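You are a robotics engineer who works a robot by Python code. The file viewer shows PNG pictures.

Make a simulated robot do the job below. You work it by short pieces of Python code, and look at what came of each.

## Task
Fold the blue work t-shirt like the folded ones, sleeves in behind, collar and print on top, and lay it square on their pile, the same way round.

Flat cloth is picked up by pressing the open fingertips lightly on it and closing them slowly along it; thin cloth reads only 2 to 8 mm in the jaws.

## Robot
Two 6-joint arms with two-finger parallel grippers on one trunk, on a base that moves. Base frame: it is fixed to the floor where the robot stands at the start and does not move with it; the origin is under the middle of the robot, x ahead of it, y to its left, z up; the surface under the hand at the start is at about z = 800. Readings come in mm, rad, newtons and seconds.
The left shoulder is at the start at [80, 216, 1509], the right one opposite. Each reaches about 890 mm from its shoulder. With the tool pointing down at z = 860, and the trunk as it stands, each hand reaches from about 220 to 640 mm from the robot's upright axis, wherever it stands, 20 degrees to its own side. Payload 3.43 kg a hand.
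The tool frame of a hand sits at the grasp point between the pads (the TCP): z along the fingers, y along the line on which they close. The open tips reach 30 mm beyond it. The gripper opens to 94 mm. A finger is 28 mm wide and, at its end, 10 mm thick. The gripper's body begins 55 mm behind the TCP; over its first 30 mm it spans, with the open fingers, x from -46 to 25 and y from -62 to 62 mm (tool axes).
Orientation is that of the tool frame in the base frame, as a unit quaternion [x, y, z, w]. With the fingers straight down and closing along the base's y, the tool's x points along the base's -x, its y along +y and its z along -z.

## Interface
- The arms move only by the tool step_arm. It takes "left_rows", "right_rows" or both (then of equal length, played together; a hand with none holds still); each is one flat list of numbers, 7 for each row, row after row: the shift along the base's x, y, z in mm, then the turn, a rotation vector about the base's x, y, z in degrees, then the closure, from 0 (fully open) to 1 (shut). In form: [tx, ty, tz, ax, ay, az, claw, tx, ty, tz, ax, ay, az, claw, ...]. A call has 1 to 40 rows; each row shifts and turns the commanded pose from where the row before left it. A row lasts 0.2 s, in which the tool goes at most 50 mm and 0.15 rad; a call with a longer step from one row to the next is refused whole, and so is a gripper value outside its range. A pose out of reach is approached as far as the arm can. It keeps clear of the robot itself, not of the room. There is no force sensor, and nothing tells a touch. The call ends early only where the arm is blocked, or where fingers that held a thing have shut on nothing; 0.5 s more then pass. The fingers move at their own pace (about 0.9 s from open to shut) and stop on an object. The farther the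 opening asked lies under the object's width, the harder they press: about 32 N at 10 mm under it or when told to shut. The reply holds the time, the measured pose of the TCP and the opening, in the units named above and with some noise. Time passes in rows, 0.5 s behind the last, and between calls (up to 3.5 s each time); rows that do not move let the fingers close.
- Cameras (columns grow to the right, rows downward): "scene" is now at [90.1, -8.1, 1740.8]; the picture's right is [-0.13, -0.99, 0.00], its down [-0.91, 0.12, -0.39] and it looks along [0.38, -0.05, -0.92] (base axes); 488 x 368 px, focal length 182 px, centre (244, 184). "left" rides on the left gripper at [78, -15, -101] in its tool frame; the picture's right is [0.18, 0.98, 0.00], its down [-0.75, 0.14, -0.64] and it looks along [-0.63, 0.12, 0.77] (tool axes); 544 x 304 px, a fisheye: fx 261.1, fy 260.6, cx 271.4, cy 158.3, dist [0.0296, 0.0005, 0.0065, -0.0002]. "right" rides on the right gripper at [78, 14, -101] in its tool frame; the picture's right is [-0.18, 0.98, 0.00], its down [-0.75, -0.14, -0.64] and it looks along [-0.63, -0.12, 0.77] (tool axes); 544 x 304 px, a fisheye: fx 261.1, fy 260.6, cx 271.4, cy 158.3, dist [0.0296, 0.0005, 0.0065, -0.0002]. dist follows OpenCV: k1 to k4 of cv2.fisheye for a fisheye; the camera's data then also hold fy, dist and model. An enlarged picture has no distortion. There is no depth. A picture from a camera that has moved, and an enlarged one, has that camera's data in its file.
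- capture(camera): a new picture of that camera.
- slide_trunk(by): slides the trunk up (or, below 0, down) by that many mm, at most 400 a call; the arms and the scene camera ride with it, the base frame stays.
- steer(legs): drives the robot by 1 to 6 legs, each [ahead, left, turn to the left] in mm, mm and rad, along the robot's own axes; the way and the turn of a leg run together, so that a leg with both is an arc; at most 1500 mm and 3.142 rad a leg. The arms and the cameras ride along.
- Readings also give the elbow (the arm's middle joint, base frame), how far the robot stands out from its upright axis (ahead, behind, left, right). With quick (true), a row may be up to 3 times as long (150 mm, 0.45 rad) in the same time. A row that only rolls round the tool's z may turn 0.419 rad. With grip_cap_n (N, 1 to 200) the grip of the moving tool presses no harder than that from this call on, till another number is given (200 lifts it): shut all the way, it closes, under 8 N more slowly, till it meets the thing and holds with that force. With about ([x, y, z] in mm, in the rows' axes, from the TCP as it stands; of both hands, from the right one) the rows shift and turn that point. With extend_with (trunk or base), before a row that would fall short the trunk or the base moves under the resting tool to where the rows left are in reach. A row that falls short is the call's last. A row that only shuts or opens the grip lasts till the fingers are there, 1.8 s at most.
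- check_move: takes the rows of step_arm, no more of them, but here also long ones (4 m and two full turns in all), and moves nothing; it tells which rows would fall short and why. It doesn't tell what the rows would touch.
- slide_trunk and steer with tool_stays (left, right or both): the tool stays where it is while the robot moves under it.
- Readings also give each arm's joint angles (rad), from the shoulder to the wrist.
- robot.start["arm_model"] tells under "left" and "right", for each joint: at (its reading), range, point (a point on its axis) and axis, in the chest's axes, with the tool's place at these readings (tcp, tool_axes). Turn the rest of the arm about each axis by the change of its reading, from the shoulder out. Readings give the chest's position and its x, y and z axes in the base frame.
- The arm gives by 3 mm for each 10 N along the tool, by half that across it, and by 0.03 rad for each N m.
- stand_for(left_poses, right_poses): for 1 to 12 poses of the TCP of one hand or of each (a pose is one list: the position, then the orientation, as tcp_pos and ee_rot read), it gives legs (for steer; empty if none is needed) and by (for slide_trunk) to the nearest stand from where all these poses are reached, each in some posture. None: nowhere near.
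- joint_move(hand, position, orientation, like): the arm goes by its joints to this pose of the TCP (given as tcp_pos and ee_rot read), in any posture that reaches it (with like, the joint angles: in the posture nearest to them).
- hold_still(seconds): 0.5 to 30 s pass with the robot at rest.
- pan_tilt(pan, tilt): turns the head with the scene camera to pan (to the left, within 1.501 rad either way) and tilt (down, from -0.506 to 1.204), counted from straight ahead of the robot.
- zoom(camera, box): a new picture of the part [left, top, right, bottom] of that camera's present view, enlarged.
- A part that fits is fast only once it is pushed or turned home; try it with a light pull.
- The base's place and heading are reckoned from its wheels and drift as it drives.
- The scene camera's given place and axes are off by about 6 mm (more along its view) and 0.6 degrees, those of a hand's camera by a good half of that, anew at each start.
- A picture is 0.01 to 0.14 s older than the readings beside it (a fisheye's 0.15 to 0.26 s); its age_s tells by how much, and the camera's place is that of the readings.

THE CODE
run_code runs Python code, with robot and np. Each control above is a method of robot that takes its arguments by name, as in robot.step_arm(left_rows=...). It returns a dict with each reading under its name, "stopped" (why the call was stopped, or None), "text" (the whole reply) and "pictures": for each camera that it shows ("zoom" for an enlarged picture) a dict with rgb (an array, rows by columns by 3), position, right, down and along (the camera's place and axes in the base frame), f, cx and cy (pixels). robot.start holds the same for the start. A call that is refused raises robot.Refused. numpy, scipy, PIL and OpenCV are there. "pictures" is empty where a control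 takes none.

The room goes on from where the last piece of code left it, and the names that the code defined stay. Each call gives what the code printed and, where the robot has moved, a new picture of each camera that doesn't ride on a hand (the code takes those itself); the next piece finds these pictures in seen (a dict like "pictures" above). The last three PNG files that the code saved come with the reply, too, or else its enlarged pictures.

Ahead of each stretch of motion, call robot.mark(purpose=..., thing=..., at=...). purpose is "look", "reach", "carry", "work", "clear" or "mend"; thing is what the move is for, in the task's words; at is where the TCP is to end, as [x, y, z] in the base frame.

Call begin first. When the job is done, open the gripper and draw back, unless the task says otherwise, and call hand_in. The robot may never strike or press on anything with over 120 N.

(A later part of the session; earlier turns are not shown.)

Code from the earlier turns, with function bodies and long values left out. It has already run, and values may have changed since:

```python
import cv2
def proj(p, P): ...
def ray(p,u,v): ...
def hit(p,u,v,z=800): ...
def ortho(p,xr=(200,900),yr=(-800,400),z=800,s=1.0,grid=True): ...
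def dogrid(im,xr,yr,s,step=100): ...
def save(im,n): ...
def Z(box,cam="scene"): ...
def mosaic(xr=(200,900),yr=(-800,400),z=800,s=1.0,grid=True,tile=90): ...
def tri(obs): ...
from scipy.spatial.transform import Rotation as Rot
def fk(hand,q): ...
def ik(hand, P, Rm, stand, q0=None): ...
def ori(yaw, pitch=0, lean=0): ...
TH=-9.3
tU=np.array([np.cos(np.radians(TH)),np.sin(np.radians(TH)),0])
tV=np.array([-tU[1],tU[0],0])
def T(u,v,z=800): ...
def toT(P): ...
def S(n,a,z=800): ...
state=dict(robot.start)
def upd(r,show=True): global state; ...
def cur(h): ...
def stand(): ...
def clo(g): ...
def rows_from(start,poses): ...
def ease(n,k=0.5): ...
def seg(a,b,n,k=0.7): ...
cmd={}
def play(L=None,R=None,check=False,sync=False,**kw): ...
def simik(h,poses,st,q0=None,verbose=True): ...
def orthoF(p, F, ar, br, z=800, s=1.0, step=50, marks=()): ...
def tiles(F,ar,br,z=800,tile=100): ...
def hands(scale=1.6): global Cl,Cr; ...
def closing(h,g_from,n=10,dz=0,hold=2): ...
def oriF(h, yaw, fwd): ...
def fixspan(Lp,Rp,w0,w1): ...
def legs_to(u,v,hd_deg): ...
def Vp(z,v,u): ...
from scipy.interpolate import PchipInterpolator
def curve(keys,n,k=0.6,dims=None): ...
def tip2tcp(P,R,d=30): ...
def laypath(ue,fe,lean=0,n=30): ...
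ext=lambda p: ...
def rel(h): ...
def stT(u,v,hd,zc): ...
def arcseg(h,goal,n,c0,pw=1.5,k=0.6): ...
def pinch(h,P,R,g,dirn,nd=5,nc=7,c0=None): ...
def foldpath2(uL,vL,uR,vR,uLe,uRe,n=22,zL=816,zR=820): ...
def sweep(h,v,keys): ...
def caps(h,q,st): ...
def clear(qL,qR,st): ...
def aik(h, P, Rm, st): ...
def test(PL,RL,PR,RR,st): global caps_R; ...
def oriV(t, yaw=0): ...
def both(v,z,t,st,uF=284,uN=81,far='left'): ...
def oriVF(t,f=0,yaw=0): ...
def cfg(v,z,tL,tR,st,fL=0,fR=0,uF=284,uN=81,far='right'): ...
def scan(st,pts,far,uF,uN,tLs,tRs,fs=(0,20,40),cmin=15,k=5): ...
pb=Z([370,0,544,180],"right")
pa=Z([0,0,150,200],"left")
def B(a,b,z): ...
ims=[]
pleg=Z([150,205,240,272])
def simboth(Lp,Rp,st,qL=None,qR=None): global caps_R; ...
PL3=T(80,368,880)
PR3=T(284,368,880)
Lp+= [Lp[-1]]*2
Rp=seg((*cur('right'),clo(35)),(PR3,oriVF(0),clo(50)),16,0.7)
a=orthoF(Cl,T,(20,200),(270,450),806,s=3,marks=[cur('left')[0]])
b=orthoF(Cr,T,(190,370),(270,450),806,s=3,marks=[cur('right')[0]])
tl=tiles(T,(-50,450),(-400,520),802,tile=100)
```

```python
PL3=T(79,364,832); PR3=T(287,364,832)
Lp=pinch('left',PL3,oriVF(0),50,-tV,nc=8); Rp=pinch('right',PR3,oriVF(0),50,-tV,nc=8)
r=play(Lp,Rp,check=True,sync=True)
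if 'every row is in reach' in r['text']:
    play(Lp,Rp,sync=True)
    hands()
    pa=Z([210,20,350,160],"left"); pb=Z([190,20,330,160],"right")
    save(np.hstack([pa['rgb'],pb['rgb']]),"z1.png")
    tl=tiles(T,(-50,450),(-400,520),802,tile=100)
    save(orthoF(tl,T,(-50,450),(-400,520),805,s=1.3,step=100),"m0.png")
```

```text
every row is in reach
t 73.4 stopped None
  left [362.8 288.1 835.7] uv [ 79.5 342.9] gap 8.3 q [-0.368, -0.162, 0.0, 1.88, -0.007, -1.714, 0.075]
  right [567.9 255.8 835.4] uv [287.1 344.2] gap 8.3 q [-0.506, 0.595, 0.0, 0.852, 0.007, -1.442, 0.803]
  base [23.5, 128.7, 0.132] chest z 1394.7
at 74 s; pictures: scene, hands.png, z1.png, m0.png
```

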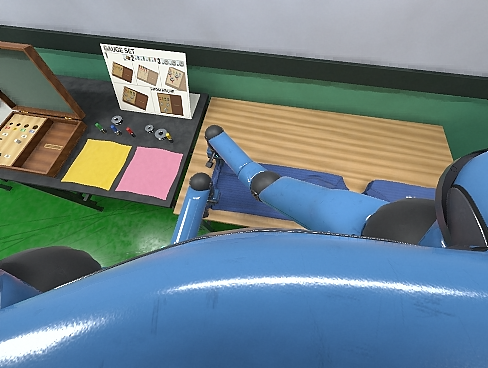

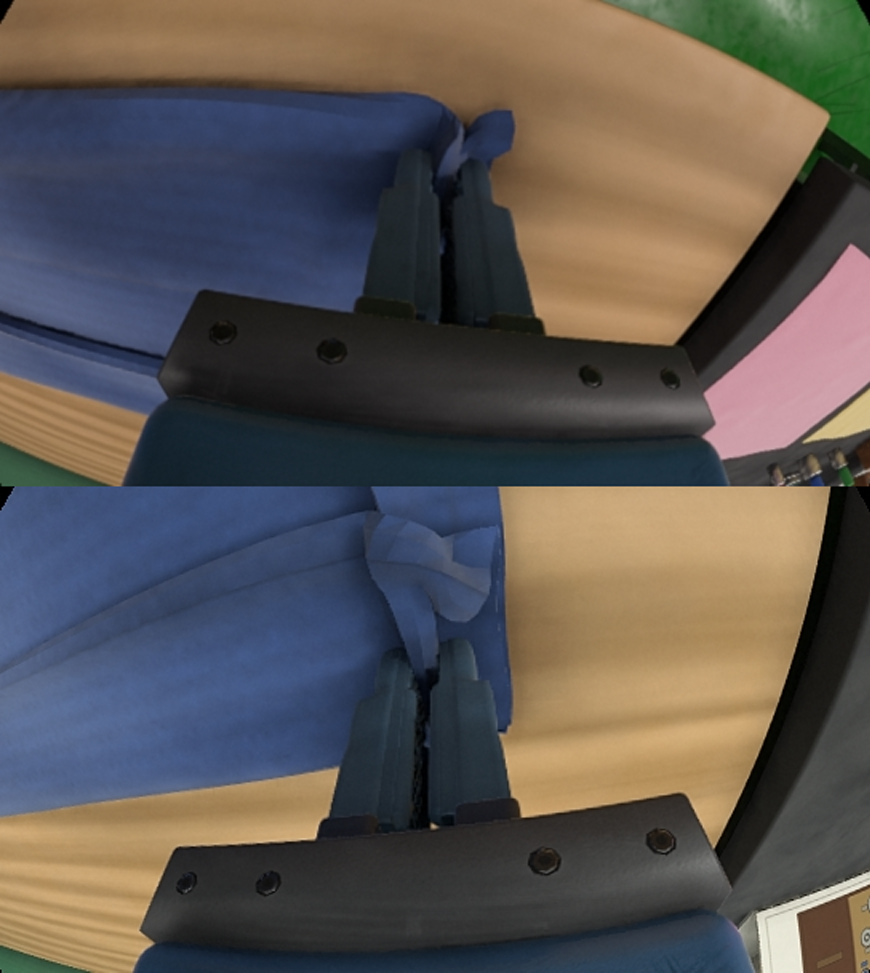

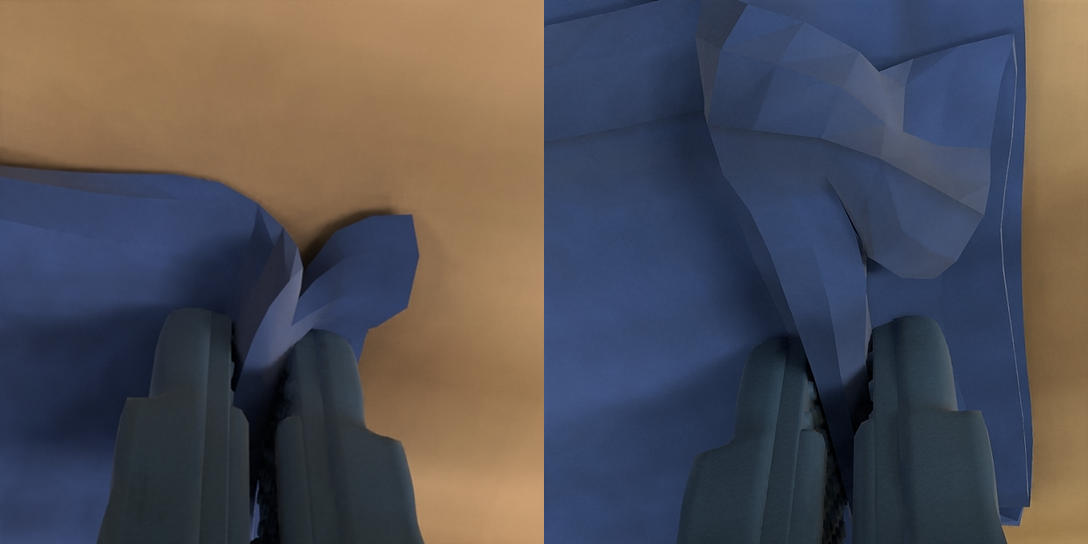

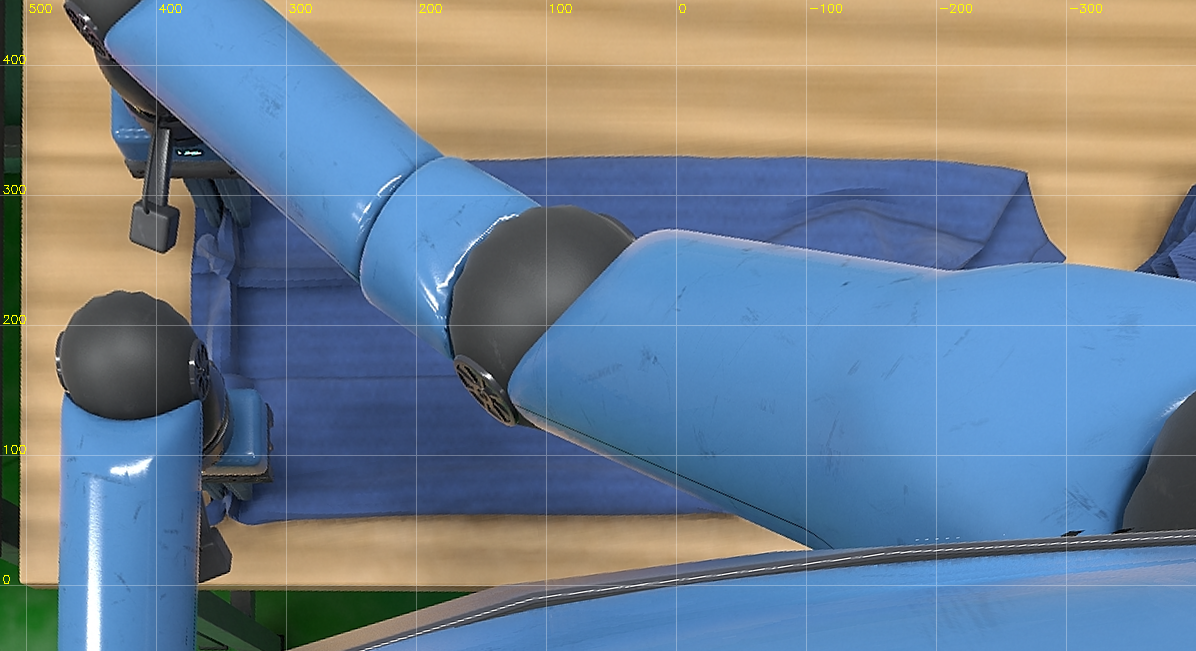

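```python
VS,VE=343.5,-193
def arc3(s,tL,tR,kz=0.86,ze=822,uN=80,uF=288,fL=0,fR=0):
    th=np.pi*s; c=(VS+VE)/2; r=(VS-VE)/2
    # a little flatter than a circle at both ends
    v=c+r*(0.55*np.cos(th)+0.45*(1-2*s)); z=805.5+(ze-805.5)*s+kz*r*np.sin(th)
    du=5*s
    RL=oriVF(tL,fL); RR=oriVF(tR,fR)
    return (tip2tcp(T(uN+du,v,z),RL),RL,1),(tip2tcp(T(uF+du,v,z),RR),RR,1)
tLf=PchipInterpolator([0,.08,.3,.5,.8,1],[0,-3,-38,-48,-44,-36]); tRf=PchipInterpolator([0,.05,.3,.5,.8,1],[0,3,42,55,55,48])
S1=ease(15,0.7)*0.5; S2=0.5+ease(15,0.7)*0.5
L1,R1=map(list,zip(*[arc3(s,float(tLf(s)),float(tRf(s))) for s in S1]))
L2,R2=map(list,zip(*[arc3(s,float(tLf(s)),float(tRf(s))) for s in S2]))
oL,oR=simboth(L1,R1,stand())
for hd in [5,-5,-15,-20]:
    print(hd); simboth([L1[-1]]+L2,[R1[-1]]+R2,stT(-232,130,hd,1395),oL[-1][0],oR[-1][0])
play(L1,R1,check=True)
```

```text
left max err 9.6 max dq 0.19 min elbow z 1031 qmin [-0.65 -0.16  0.    1.91  0.   -2.01  0.07] qmax [-0.29  0.03  0.    2.26  0.84 -1.75  0.72]
right max err 0.0 max dq 0.18 min elbow z 1043 qmin [-0.51  0.15  0.    0.91  0.01 -2.    0.39] qmax [ 0.46  0.58  0.    1.98  1.1  -1.48  0.8 ]
clear [50, 50, 51, 54, 56, 66, 82, 99, 110, 118, 126, 131, 133, 128, 121]
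5
left max err 0.0 max dq 0.18 min elbow z 1031 qmin [-1.1  -0.09  0.    1.13  0.39 -1.78  0.74] qmax [-0.47  0.37  0.    2.34  0.78 -0.99  0.91]
right max err 18.2 max dq 0.28 min elbow z 1056 qmin [ 0.18  0.27  0.    0.72  0.68 -2.01 -0.63] qmax [ 0.68  0.56  0.    1.82  1.09 -1.78  0.39]
clear [135, 135, 129, 116, 101, 84, 67, 48, 29, 17, 15, 21, 31, 42, 51, 58]
-5
left max err 0.0 max dq 0.35 min elbow z 1031 qmin [-0.98 -0.21  0.    1.28  0.34 -1.77  0.74] qmax [-0.3   0.27  0.    2.45  0.78 -1.01  0.97]
right max err 2.8 max dq 0.49 min elbow z 1069 qmin [-0.03  0.36  0.    0.37  0.69 -2.01 -0.69] qmax [ 0.45  0.74  0.    1.68  1.06 -1.62  0.37]
clear [135, 135, 135, 125, 112, 96, 78, 60, 46, 37, 37, 43, 53, 65, 79, 94]
-15
left max err 0.0 max dq 0.55 min elbow z 1031 qmin [-0.85 -0.33  0.    1.42  0.31 -1.77  0.7 ] qmax [-0.1   0.17  0.    2.54  0.79 -1.03  1.03]
right max err 15.9 max dq 0.69 min elbow z 1088 qmin [-0.23  0.46  0.    0.22  0.71 -1.95 -0.69] qmax [ 0.23  0.86  0.    1.51  1.03 -1.49  0.32]
clear [135, 135, 135, 127, 116, 101, 86, 70, 59, 55, 58, 69, 93, 108, 100, 95]
-20
left max err 5.2 max dq 0.69 min elbow z 1031 qmin [-0.78 -0.38  0.    1.48  0.29 -1.78  0.65] qmax [ 0.04  0.12  0.    2.57  0.82 -1.04  1.06]
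right max err 25.8 max dq 0.78 min elbow z 1099 qmin [-0.32  0.52  0.    0.22  0.72 -1.92 -0.67] qmax [ 0.12  0.89  0.    1.42  1.02 -1.45  0.29]
clear [132, 133, 135, 128, 116, 103, 88, 75, 65, 64, 72, 101, 106, 99, 91, 85]
left hand would fall short: row 6, 7, 8, 9 (row 6: joint 5 at its end (1 is at the shoulder); short by 21.0 mm and 0.087 rad; no clear posture reaches the last pose from here; it does with the base 0.0 mm ahead and -100.0 to the left; with extend_with the robot looks for a place from which the rows are in reach)
at 74 s; pictures: scene
```

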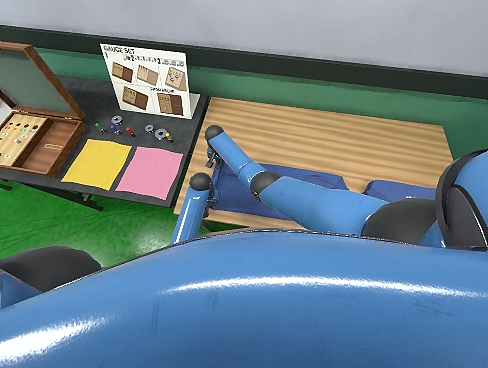

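```python
fLf=PchipInterpolator([0,.06,.25,.5,.8,1],[0,1,15,14,6,0]); fRf=PchipInterpolator([0,.06,.3,.6,.85,1],[0,0,10,15,12,8])
tLf=PchipInterpolator([0,.08,.3,.5,.8,1],[0,-2,-30,-42,-42,-32]); tRf=PchipInterpolator([0,.05,.3,.5,.8,1],[0,3,38,50,52,45])
mk=lambda SS:map(list,zip(*[arc3(s,float(tLf(s)),float(tRf(s)),fL=float(fLf(s)),fR=float(fRf(s))) for s in SS]))
L1,R1=mk(S1); L2,R2=mk(S2)
oL,oR=simboth(L1,R1,stand())
for hd in [-8,-14]:
    print(hd); simboth([L1[-1]]+L2,[R1[-1]]+R2,stT(-232,130,hd,1395),oL[-1][0],oR[-1][0])
r=play(L1,R1,check=True)
if 'every row is in reach' in r['text']:
    robot.mark(purpose="work",thing="blue work t-shirt: fold the hem half over toward the collar",at=R2[-1][0].tolist())
    play(L1,R1)
    hands()
    p=Z([150,100,400,260]); save(cv2.resize(p['rgb'],None,fx=2,fy=2,interpolation=cv2.INTER_CUBIC),"z2.png")
```

```text
left max err 0.0 max dq 0.12 min elbow z 1031 qmin [-0.8  -0.23  0.    1.91  0.   -1.88  0.07] qmax [-0.36 -0.07  0.    2.43  0.53 -1.66  0.8 ]
right max err 0.0 max dq 0.19 min elbow z 1034 qmin [-0.51  0.03  0.    0.91  0.01 -1.83  0.4 ] qmax [ 0.44  0.58  0.    2.17  0.92 -1.48  0.8 ]
clear [50, 51, 53, 58, 62, 67, 76, 84, 90, 95, 100, 103, 104, 104, 104]
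-8
left max err 9.8 max dq 0.34 min elbow z 1031 qmin [-0.95 -0.33  0.    1.3   0.26 -1.58  0.83] qmax [-0.45  0.27  0.    2.57  0.43 -1.09  1.08]
right max err 0.0 max dq 0.57 min elbow z 1053 qmin [-0.13  0.25  0.    0.77  0.74 -1.83 -0.56] qmax [ 0.4   0.54  0.    1.88  0.97 -1.62  0.42]
clear [97, 99, 103, 103, 102, 90, 76, 60, 46, 36, 29, 27, 29, 35, 43, 50]
-14
left max err 24.8 max dq 0.48 min elbow z 1031 qmin [-0.88 -0.4   0.    1.39  0.24 -1.54  0.78] qmax [-0.32  0.21  0.    2.57  0.49 -1.1   1.11]
right max err 0.0 max dq 0.68 min elbow z 1061 qmin [-0.24  0.31  0.    0.58  0.75 -1.79 -0.6 ] qmax [ 0.26  0.65  0.    1.79  0.96 -1.54  0.4 ]
clear [88, 89, 92, 100, 102, 93, 79, 65, 52, 43, 37, 36, 40, 49, 59, 68]
every row is in reach
t 77.0 stopped None
  left [ 318.1   43.  1066.2] uv [75.  93.8] gap 7.6 q [-0.812, -0.059, 0.0, 2.358, 0.459, -1.655, 0.806]
  right [ 517.3  -31.9 1063.5] uv [283.7  52.1] gap 7.6 q [0.452, 0.035, 0.0, 2.166, 0.93, -1.84, 0.396]
  base [23.5, 128.7, 0.132] chest z 1394.7
at 78 s; pictures: scene, hands.png, z2.png
```

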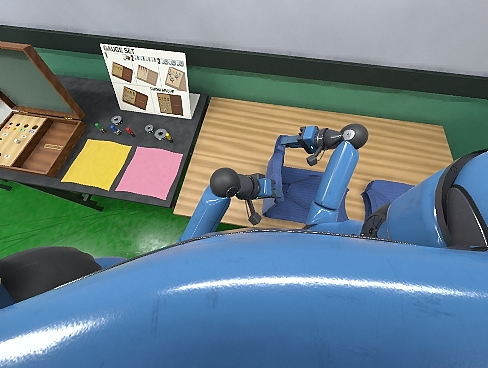

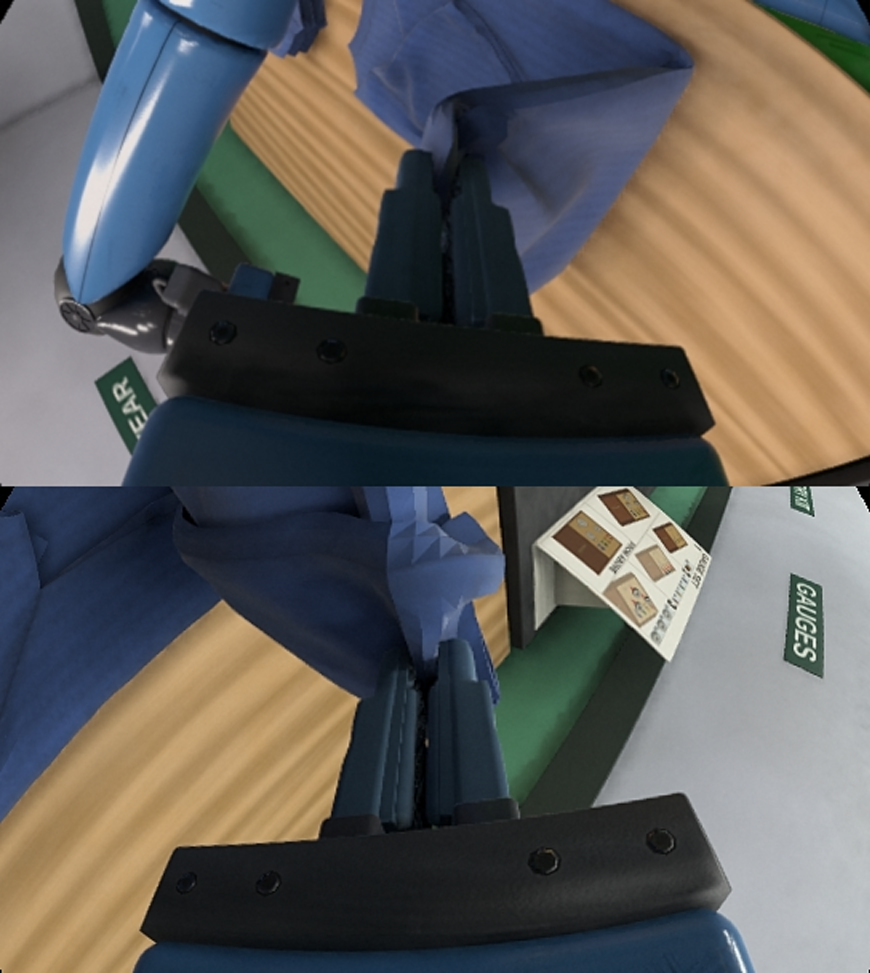

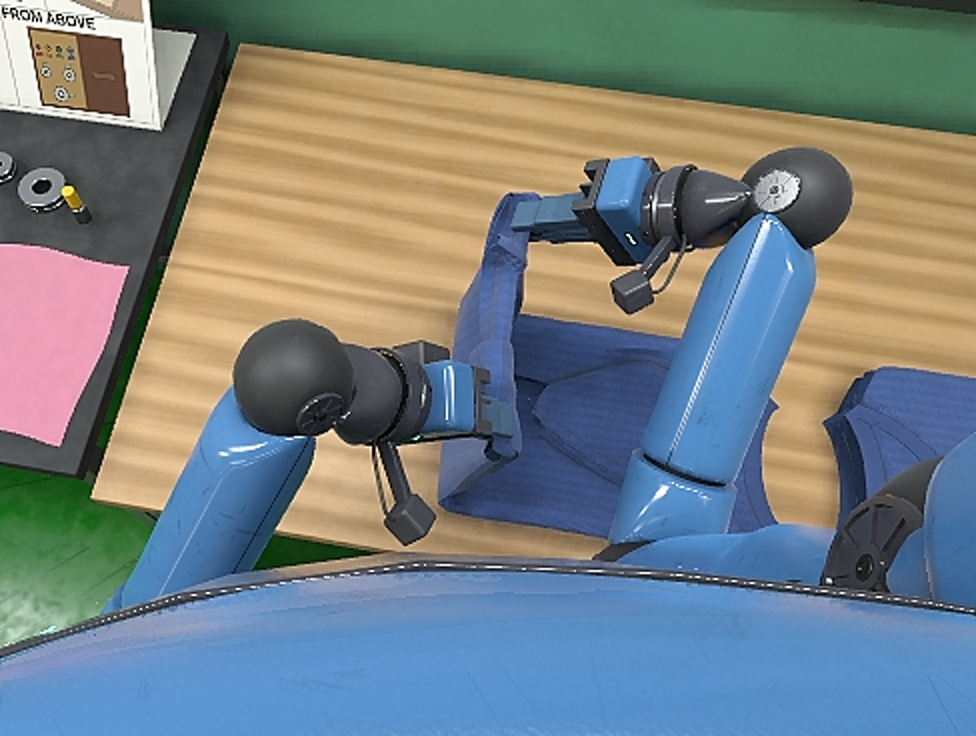

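```python
qL,qR=state['left_joint angles'],state['right_joint angles']
for ub,vb,hd in [(-240,130,-4),(-255,130,-6),(-255,110,-6),(-265,130,-10)]:
    print(ub,vb,hd); simboth([L1[-1]]+L2,[R1[-1]]+R2,stT(ub,vb,hd,1395),qL,qR)
```

```text
-240 130 -4
left max err 0.0 max dq 0.30 min elbow z 1031 qmin [-0.99 -0.27  0.    1.22  0.29 -1.61  0.84] qmax [-0.51  0.33  0.    2.55  0.42 -1.07  1.04]
right max err 0.0 max dq 0.50 min elbow z 1051 qmin [-0.05  0.23  0.    0.81  0.74 -1.85 -0.56] qmax [ 0.48  0.52  0.    1.9   0.98 -1.64  0.42]
clear [104, 104, 103, 103, 101, 88, 73, 58, 43, 32, 25, 23, 25, 31, 39, 45]
-255 130 -6
left max err 0.0 max dq 0.37 min elbow z 1031 qmin [-0.93 -0.26  0.    1.22  0.31 -1.63  0.82] qmax [-0.44  0.33  0.    2.54  0.45 -1.08  1.02]
right max err 0.0 max dq 0.54 min elbow z 1058 qmin [-0.09  0.29  0.    0.64  0.74 -1.81 -0.59] qmax [ 0.42  0.62  0.    1.82  0.97 -1.57  0.4 ]
clear [104, 104, 103, 103, 102, 90, 76, 61, 48, 39, 33, 32, 35, 44, 53, 62]
-255 110 -6
left max err 0.0 max dq 0.46 min elbow z 1031 qmin [-0.91 -0.29  0.    1.3   0.32 -1.65  0.76] qmax [-0.35  0.28  0.    2.56  0.5  -1.11  0.99]
right max err 0.0 max dq 0.59 min elbow z 1057 qmin [-0.14  0.28  0.    0.73  0.75 -1.79 -0.54] qmax [ 0.39  0.56  0.    1.82  0.96 -1.58  0.43]
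clear [104, 104, 103, 103, 102, 98, 85, 71, 57, 47, 40, 37, 38, 44, 51, 58]
-265 130 -10
left max err 0.0 max dq 0.46 min elbow z 1031 qmin [-0.86 -0.28  0.    1.26  0.31 -1.63  0.8 ] qmax [-0.35  0.3   0.    2.55  0.46 -1.09  1.02]
right max err 1.1 max dq 0.62 min elbow z 1068 qmin [-0.17  0.35  0.    0.22  0.76 -1.77 -0.71] qmax [ 0.32  0.83  0.    1.72  0.96 -1.4   0.38]
clear [104, 104, 103, 103, 102, 92, 79, 66, 54, 46, 42, 42, 49, 61, 79, 82]
at 78 s; pictures: none, as the robot has not moved
```

```python
r=upd(robot.steer(legs=legs_to(-257,125,TH-6),tool_stays="both")); cmd.clear()
if r['stopped']: print(r['text'])
simboth(L2,R2,stand())
r=play(L2,R2,check=True,sync=True)
if 'every row is in reach' in r['text']:
    play(L2,R2,sync=True)
    hands()
    tl=tiles(T,(-50,450),(-450,250),802,tile=90)
    save(orthoF(tl,T,(-50,450),(-450,250),810,s=1.6,step=50),"m0.png")
```

```text
t 81.9 stopped None
  left [ 318.9   44.3 1066.2] uv [75.5 95.3] gap 7.6 q [-0.428, -0.253, 0.0, 2.536, 0.452, -1.635, 0.808]
  right [ 518.   -30.3 1063.3] uv [284.1  53.8] gap 7.6 q [-0.093, 0.298, 0.0, 1.815, 0.848, -1.691, 0.408]
  base [-6.0, 127.1, -0.262] chest z 1394.7
left max err 0.0 max dq 0.13 min elbow z 1031 qmin [-0.93 -0.23  0.    1.23  0.32 -1.63  0.82] qmax [-0.45  0.32  0.    2.52  0.44 -1.09  1.01]
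right max err 0.0 max dq 0.13 min elbow z 1059 qmin [-0.07  0.29  0.    0.65  0.75 -1.8  -0.58] qmax [ 0.41  0.61  0.    1.81  0.96 -1.57  0.39]
clear [104, 103, 103, 102, 92, 79, 64, 51, 41, 35, 34, 37, 45, 54, 62]
every row is in reach
t 85.6 stopped None
  left [ 283.8 -225.9  849.2] uv [  84.6 -177.1] gap 7.6 q [-0.932, 0.326, 0.0, 1.234, 0.314, -1.086, 0.944]
  right [ 478.7 -295.2  843.7] uv [ 288.1 -214. ] gap 7.6 q [0.422, 0.604, 0.0, 0.663, 0.747, -1.578, -0.574]
  base [-6.0, 127.2, -0.262] chest z 1394.8
at 86 s; pictures: scene, hands.png, m0.png
```

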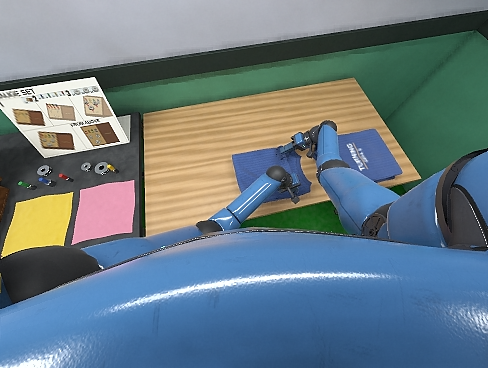

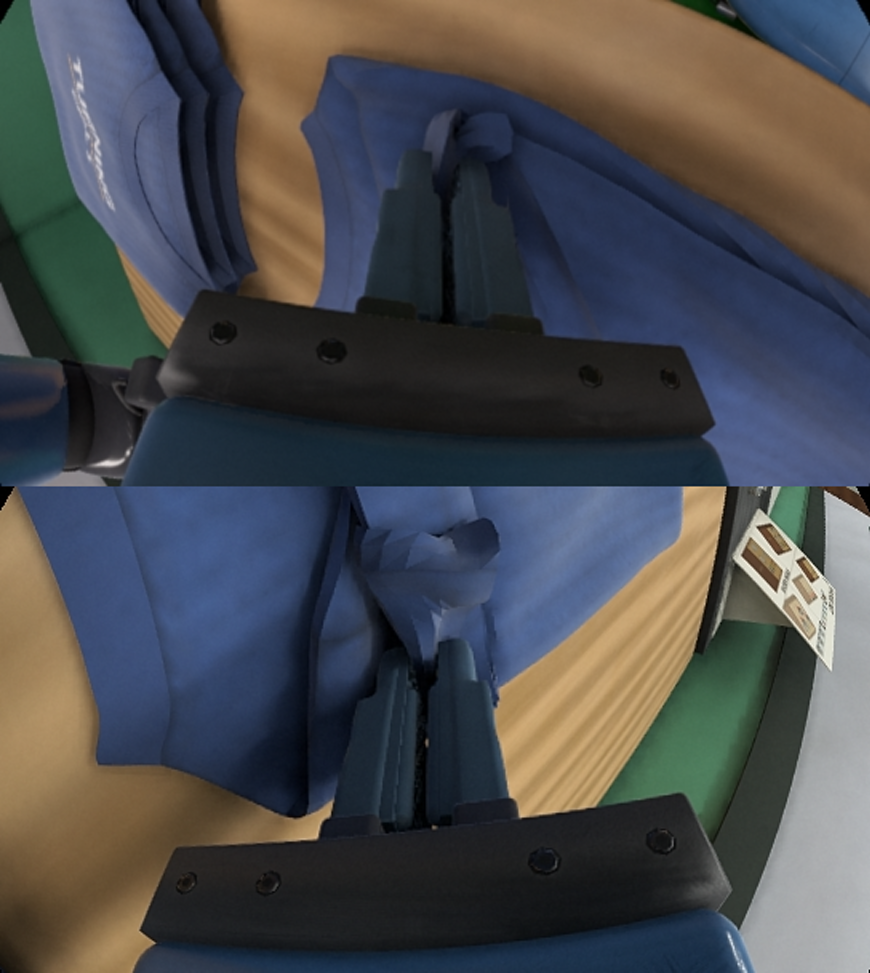

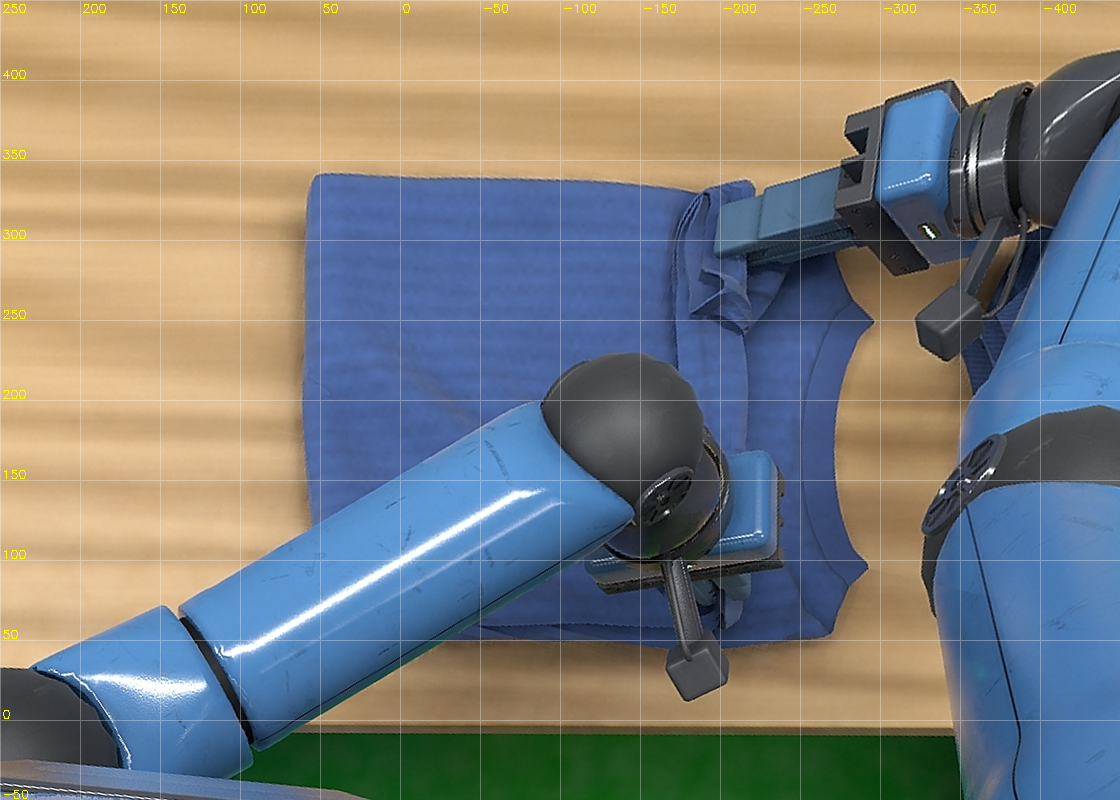

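```python
def relV(u,keys):
    out=[]
    for v,z,g,t,f in keys:
        R=oriVF(t,f); # (v,z): tip of the lower finger's inner face
        yax=Rot.from_rotvec(tU*np.radians(t)).as_matrix()@tV
        tip=T(u,v,z)+yax*(g/2)*(1 if t>0 else -1)
        out.append((tip2tcp(tip,R),R,clo(g)))
    return out
Lp=relV(85,[(-190,821,20,-32,0),(-191,821,30,-31,0),(-196,821,34,-29,0),(-207,821,34,-27,0),(-220,821,34,-27,0),(-234,822,34,-28,0),(-244,830,34,-30,2),(-244,855,34,-35,6),(-225,890,36,-40,10),(-195,915,40,-42,12)])
Rp=relV(293,[(-196,821,20,45,8),(-197,821,30,44,8),(-202,821,34,43,8),(-213,822,34,43,8),(-226,824,34,43,9),(-240,829,34,44,10),(-252,842,34,45,12),(-260,866,34,46,14),(-262,895,36,46,16),(-260,915,40,46,18)])
simboth(Lp,Rp,stand())
r=play(Lp,Rp,check=True)
if 'every row is in reach' in r['text']:
    robot.mark(purpose="clear",thing="blue work t-shirt, hem",at=Rp[-1][0].tolist())
    play(Lp,Rp)
    hands()
    tl=tiles(T,(-50,450),(-450,250),802,tile=90)
    save(orthoF(tl,T,(-50,450),(-450,250),812,s=1.6,step=50),"m0.png")
```

```text
left max err 0.0 max dq 0.25 min elbow z 1050 qmin [-1.02  0.23  0.    0.95  0.12 -1.13  0.95] qmax [-0.93  0.53  0.    1.62  0.31 -1.01  1.17]
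right max err 0.0 max dq 0.17 min elbow z 1092 qmin [ 0.4   0.49  0.    0.71  0.72 -1.79 -0.58] qmax [ 0.53  0.61  0.    1.17  0.85 -1.59 -0.36]
clear [52, 41, 34, 26, 23, 26, 26, 20, 14, 23]
left hand would fall short: row 6, 7, 8 (row 6: the arm would meet the robot's body; short by 8.0 mm and 0.017 rad; no clear posture reaches the last pose from here; it does with the base -100.0 mm ahead and 0.0 to the left; it does with the tool turned by [-0.262, 0.0, -0.035] rad about the base axes; with extend_with the robot looks for a place from which the rows are in reach)
at 86 s; pictures: scene
```

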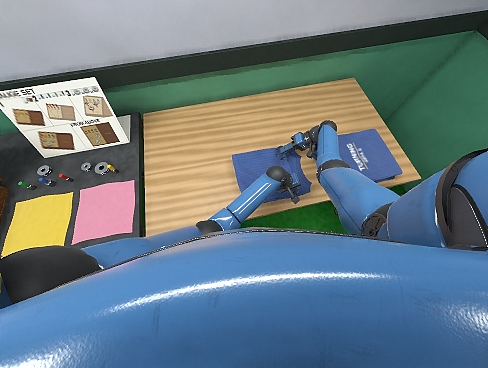

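```python
Lp=relV(85,[(-190,821,20,-33,0),(-191,821,30,-34,0),(-196,821,34,-35,0),(-207,821,34,-37,0),(-220,821,34,-39,0),(-233,822,34,-42,0),(-241,830,34,-45,1),(-238,855,34,-48,4),(-218,888,36,-48,8),(-185,912,40,-46,10)])
simboth(Lp,Rp,stand())
r=play(Lp,Rp,check=True)
if 'every row is in reach' in r['text']:
    robot.mark(purpose="clear",thing="blue work t-shirt, hem",at=Rp[-1][0].tolist())
    play(Lp,Rp)
    hands()
    tl=tiles(T,(-50,450),(-450,250),802,tile=90)
    save(orthoF(tl,T,(-50,450),(-450,250),812,s=1.6,step=50),"m0.png")
```

```text
left max err 0.0 max dq 0.21 min elbow z 1044 qmin [-0.98  0.17  0.    1.09  0.23 -1.08  0.85] qmax [-0.93  0.39  0.    1.65  0.48 -0.82  1.1 ]
right max err 0.0 max dq 0.17 min elbow z 1092 qmin [ 0.4   0.49  0.    0.71  0.72 -1.79 -0.58] qmax [ 0.53  0.61  0.    1.17  0.85 -1.59 -0.36]
clear [53, 45, 42, 46, 49, 55, 54, 44, 35, 41]
every row is in reach
t 88.8 stopped None
  left [ 278.3 -225.3  947.3] uv [  79.1 -177.4] gap 40.3 q [-0.97, 0.173, 0.0, 1.648, 0.225, -1.026, 1.107]
  right [ 464.5 -346.2  949.5] uv [ 282.3 -266.6] gap 39.6 q [0.541, 0.485, 0.0, 1.182, 0.855, -1.798, -0.361]
  base [-6.0, 127.1, -0.262] chest z 1394.7
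at 89 s; pictures: scene, hands.png, m0.png
```

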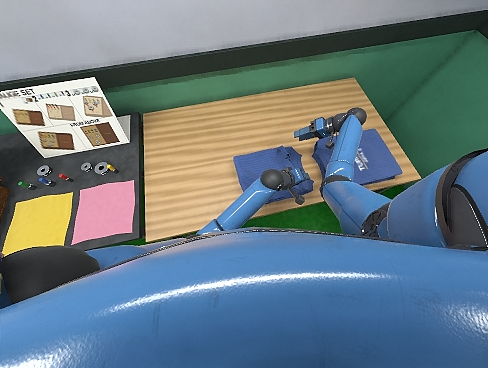

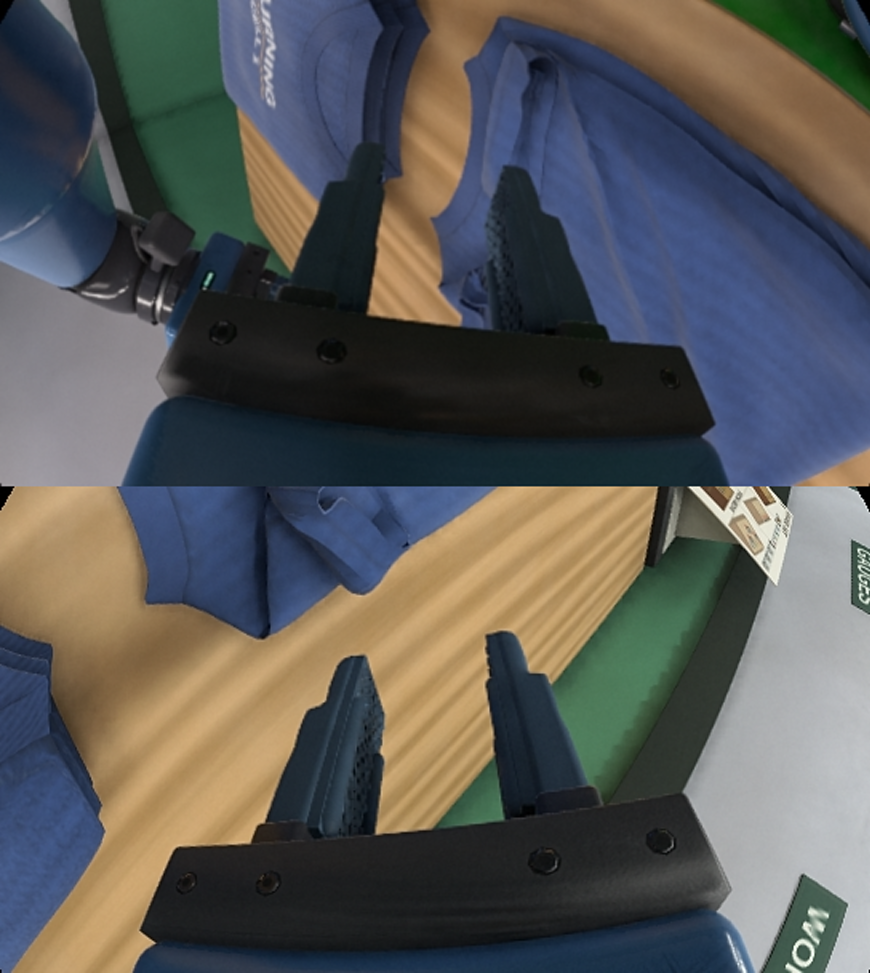

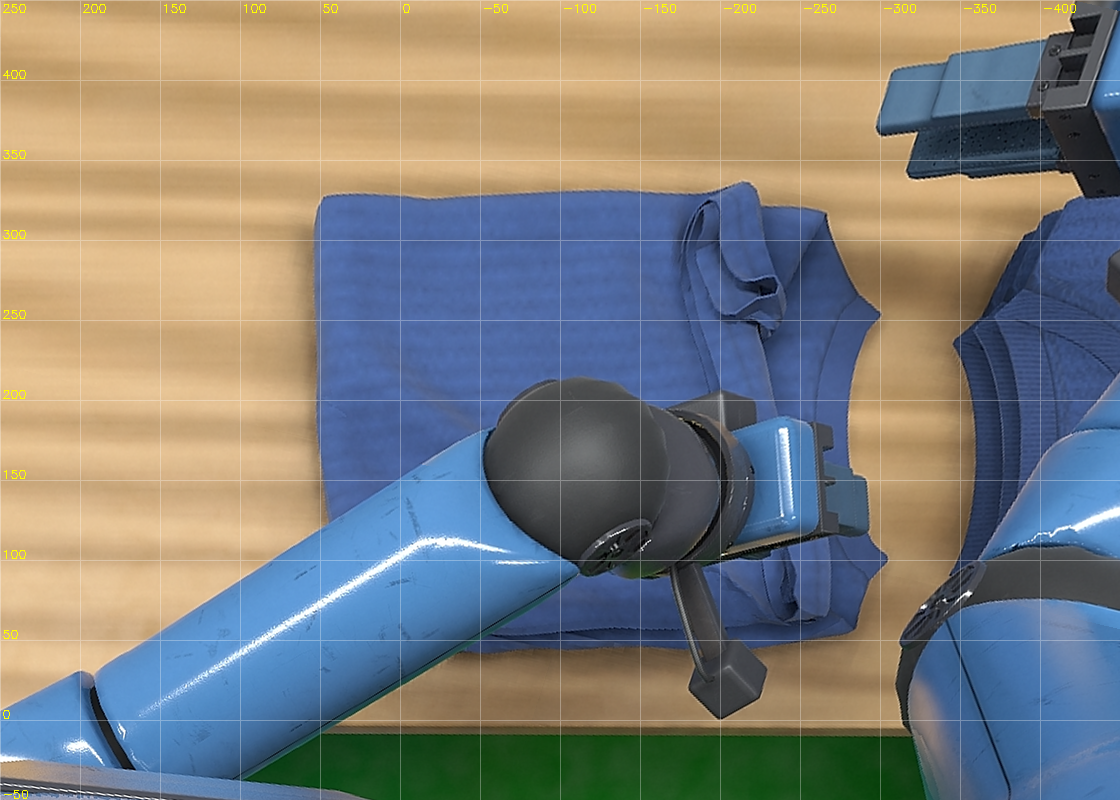

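```python
PL4=T(294,30,900); PR4=T(82,22,900)
robot.mark(purpose="reach",thing="blue work t-shirt, both corners of the folded end",at=PL4.tolist())
upd(robot.steer(legs=legs_to(-260,185,TH-24))); cmd.clear()
def delay(ps,a,b,start): return [start]*a+ps+[ps[-1]]*b
sL=(*cur('left'),clo(40)); sR=(*cur('right'),clo(40))
Lp=delay(seg(sL,(PL4,oriVF(-8),clo(50)),13,0.7),0,4,sL)
Rp=delay(seg(sR,(PR4,oriVF(-8),clo(50)),15,0.8),2,0,sR)
simboth(Lp,Rp,stand())
r=play(Lp,Rp,check=True,sync=True)
```

```text
t 90.7 stopped None
  left [ 156.9 -238.5  947.4] uv [ -38.6 -210. ] gap 40.3 q [-0.97, 0.175, 0.0, 1.646, 0.225, -1.026, 1.105]
  right [ 293.8 -412.6  949.7] uv [ 124.6 -359.7] gap 39.6 q [0.541, 0.485, 0.0, 1.18, 0.853, -1.798, -0.361]
  base [1.1, 187.9, -0.59] chest z 1394.7
left max err 0.0 max dq 0.09 min elbow z 1042 qmin [-0.94  0.15  0.    1.4   0.11 -1.7   0.65] qmax [-0.21  0.39  0.    1.72  0.28 -1.06  1.09]
right max err 0.0 max dq 0.14 min elbow z 1033 qmin [-0.68  0.01  0.    1.18 -0.14 -1.93 -0.36] qmax [ 0.54  0.49  0.    1.93  0.85 -1.79  0.21]
clear [53, 67, 81, 100, 124, 124, 114, 108, 107, 102, 85, 74, 68, 60, 59, 50, 39]
every row is in reach
at 91 s; pictures: scene
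```

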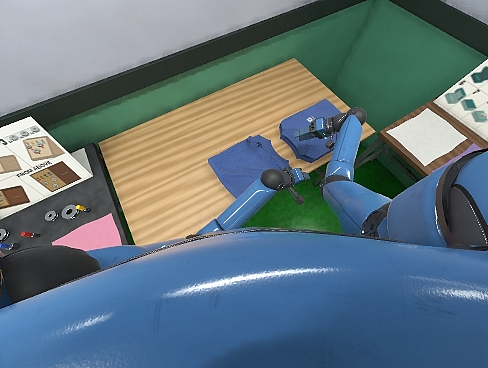

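```python
tl=tiles(T,(-50,450),(-450,150),802,tile=80); tlA=tl
save(orthoF(tl,T,(-50,450),(-450,150),812,s=1.7,step=50),"m0.png")
play(Lp,Rp,sync=True)
hands()
a=orthoF(Cl,T,(200,380),(-70,110),812,s=3,marks=[cur('left')[0]]); b=orthoF(Cr,T,(0,180),(-70,110),812,s=3,marks=[cur('right')[0]])
save(np.hstack([a,b]),"h.png")
```

```text
t 94.5 stopped None
  left [524.4 -55.5 899.8] uv [294.5  30. ] gap 50.4 q [-0.211, 0.384, 0.0, 1.398, 0.115, -1.698, 0.656]
  right [313.3 -28.9 900.3] uv [81.9 22.1] gap 50.8 q [-0.684, 0.056, 0.0, 1.847, -0.148, -1.934, 0.208]
  base [1.2, 188.0, -0.59] chest z 1394.7
at 94 s; pictures: scene, m0.png, hands.png, h.png
```

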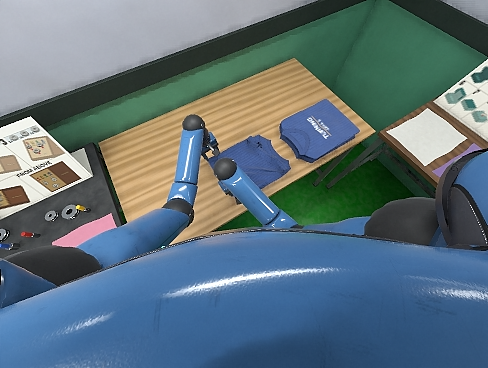

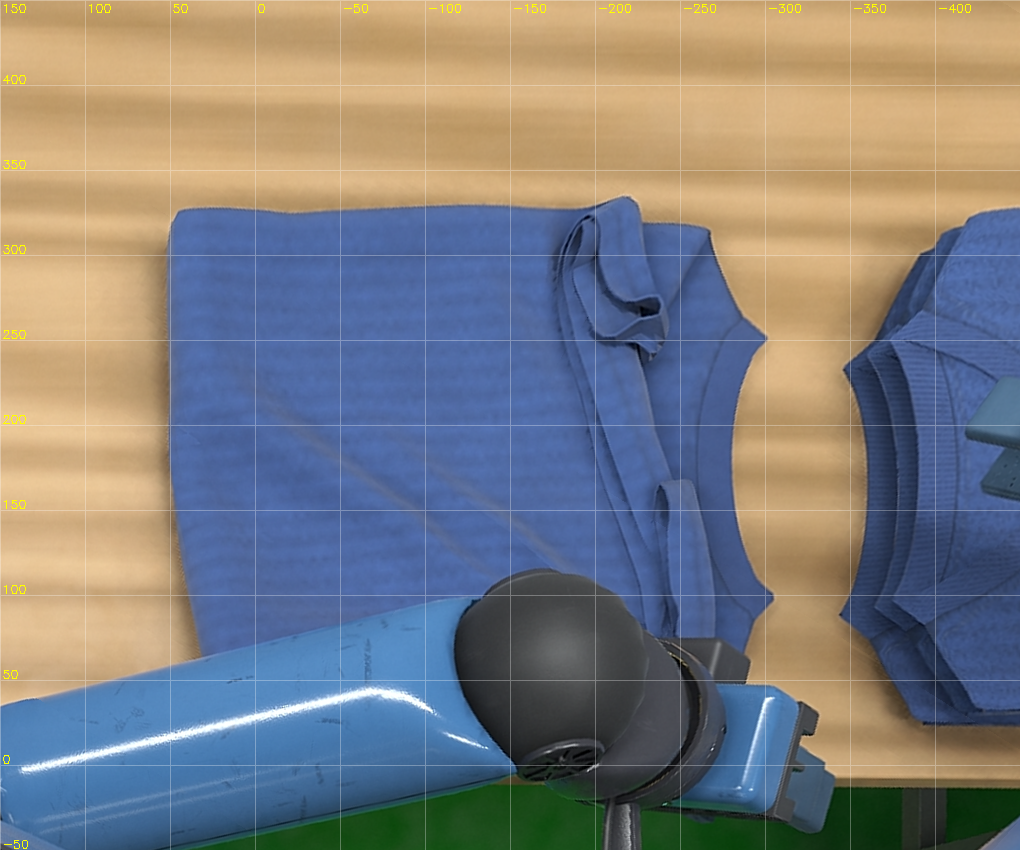

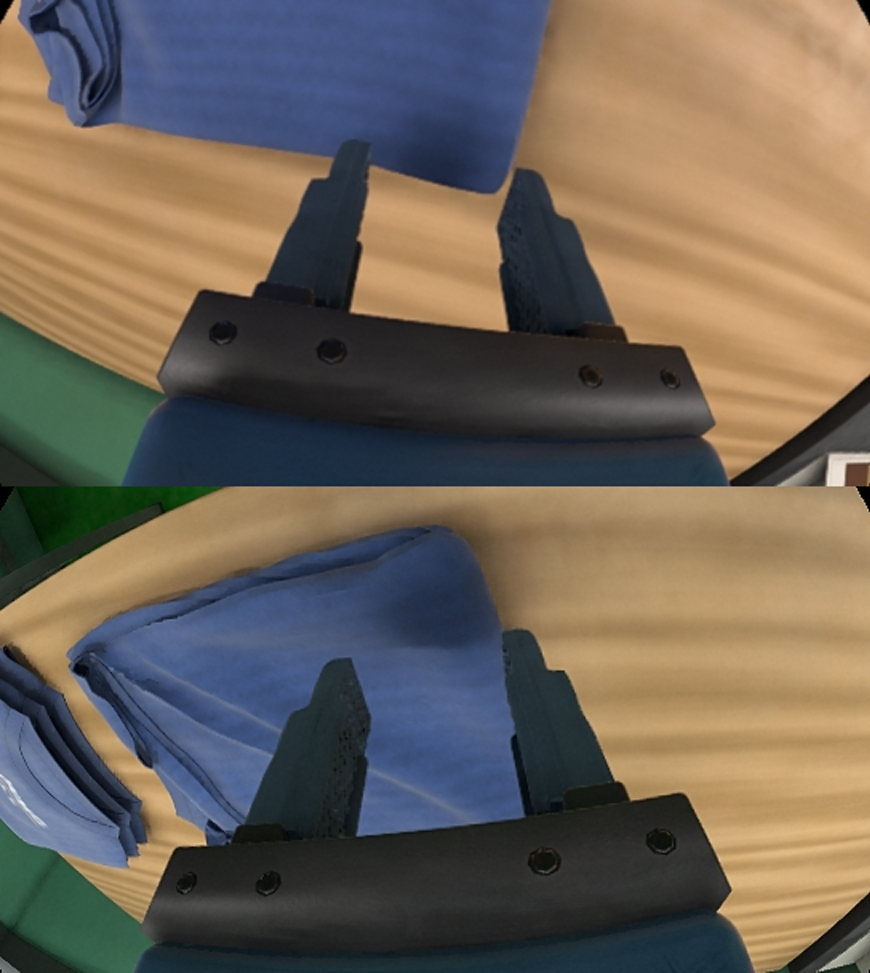

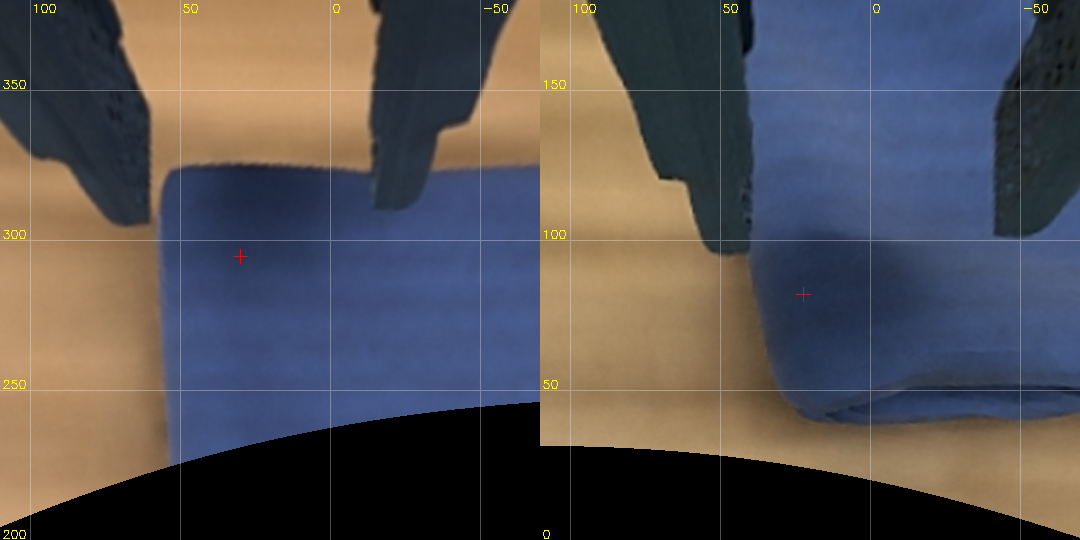

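```python
R4=oriVF(-15); y4=Rot.from_rotvec(tU*np.radians(-15)).as_matrix()@tV
def pinch4(h,u,v,g=36):
    P=tip2tcp(T(u,v,804.5),R4)
    ps=seg((*cur(h),clo(50)),(P+[0,0,22],R4,clo(g)),4,0.5)+seg((P+[0,0,22],R4,clo(g)),(P,R4,clo(g)),3,0.8); ps.append(ps[-1])
    for gg in (31,26,22,18,14): ps.append((P-y4*(g-gg)/2,R4,clo(gg)))
    ps.append((P-y4*(g-11)/2,R4,1.0)); ps.append(ps[-1])
    return ps
Lp=pinch4('left',293,42); Rp=pinch4('right',81,25)
simboth(Lp,Rp,stand())
r=play(Lp,Rp,check=True,sync=True)
if 'every row is in reach' in r['text']:
    play(Lp,Rp,sync=True)
    print([ (cur(h)[0]-cmd[h][0]).round(1) for h in ('left','right')])
    hands()
    pa=Z([210,20,350,160],"left"); pb=Z([190,20,330,160],"right")
    save(np.hstack([pa['rgb'],pb['rgb']]),"z1.png")
    tl=tiles(T,(-50,450),(-450,150),802,tile=80)
    save(orthoF(tl,T,(-50,450),(-450,150),812,s=1.7,step=50),"m0.png")
```

```text
left max err 0.0 max dq 0.05 min elbow z 1060 qmin [-0.19  0.3   0.    1.27  0.13 -1.66  0.55] qmax [-0.13  0.37  0.    1.39  0.22 -1.45  0.64]
right max err 0.0 max dq 0.05 min elbow z 1035 qmin [-0.77  0.06  0.    1.6  -0.25 -1.91  0.22] qmax [-0.7   0.07  0.    1.81 -0.17 -1.76  0.31]
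clear [38, 36, 33, 31, 31, 30, 30, 30, 31, 32, 33, 33, 34, 34, 34]
every row is in reach
t 97.8 stopped None
  left [523.6 -47.3 839.3] uv [292.4  37.9] gap 8.3 q [-0.157, 0.318, 0.0, 1.29, 0.225, -1.457, 0.581]
  right [313.1 -29.4 838.6] uv [81.7 21.6] gap 8.3 q [-0.742, 0.052, 0.0, 1.639, -0.253, -1.765, 0.278]
  base [1.2, 188.0, -0.588] chest z 1394.7
[array([-0.6,  0.3,  2.6]), array([0.9, 0.8, 1.9])]
at 98 s; pictures: scene, hands.png, z1.png, m0.png
```

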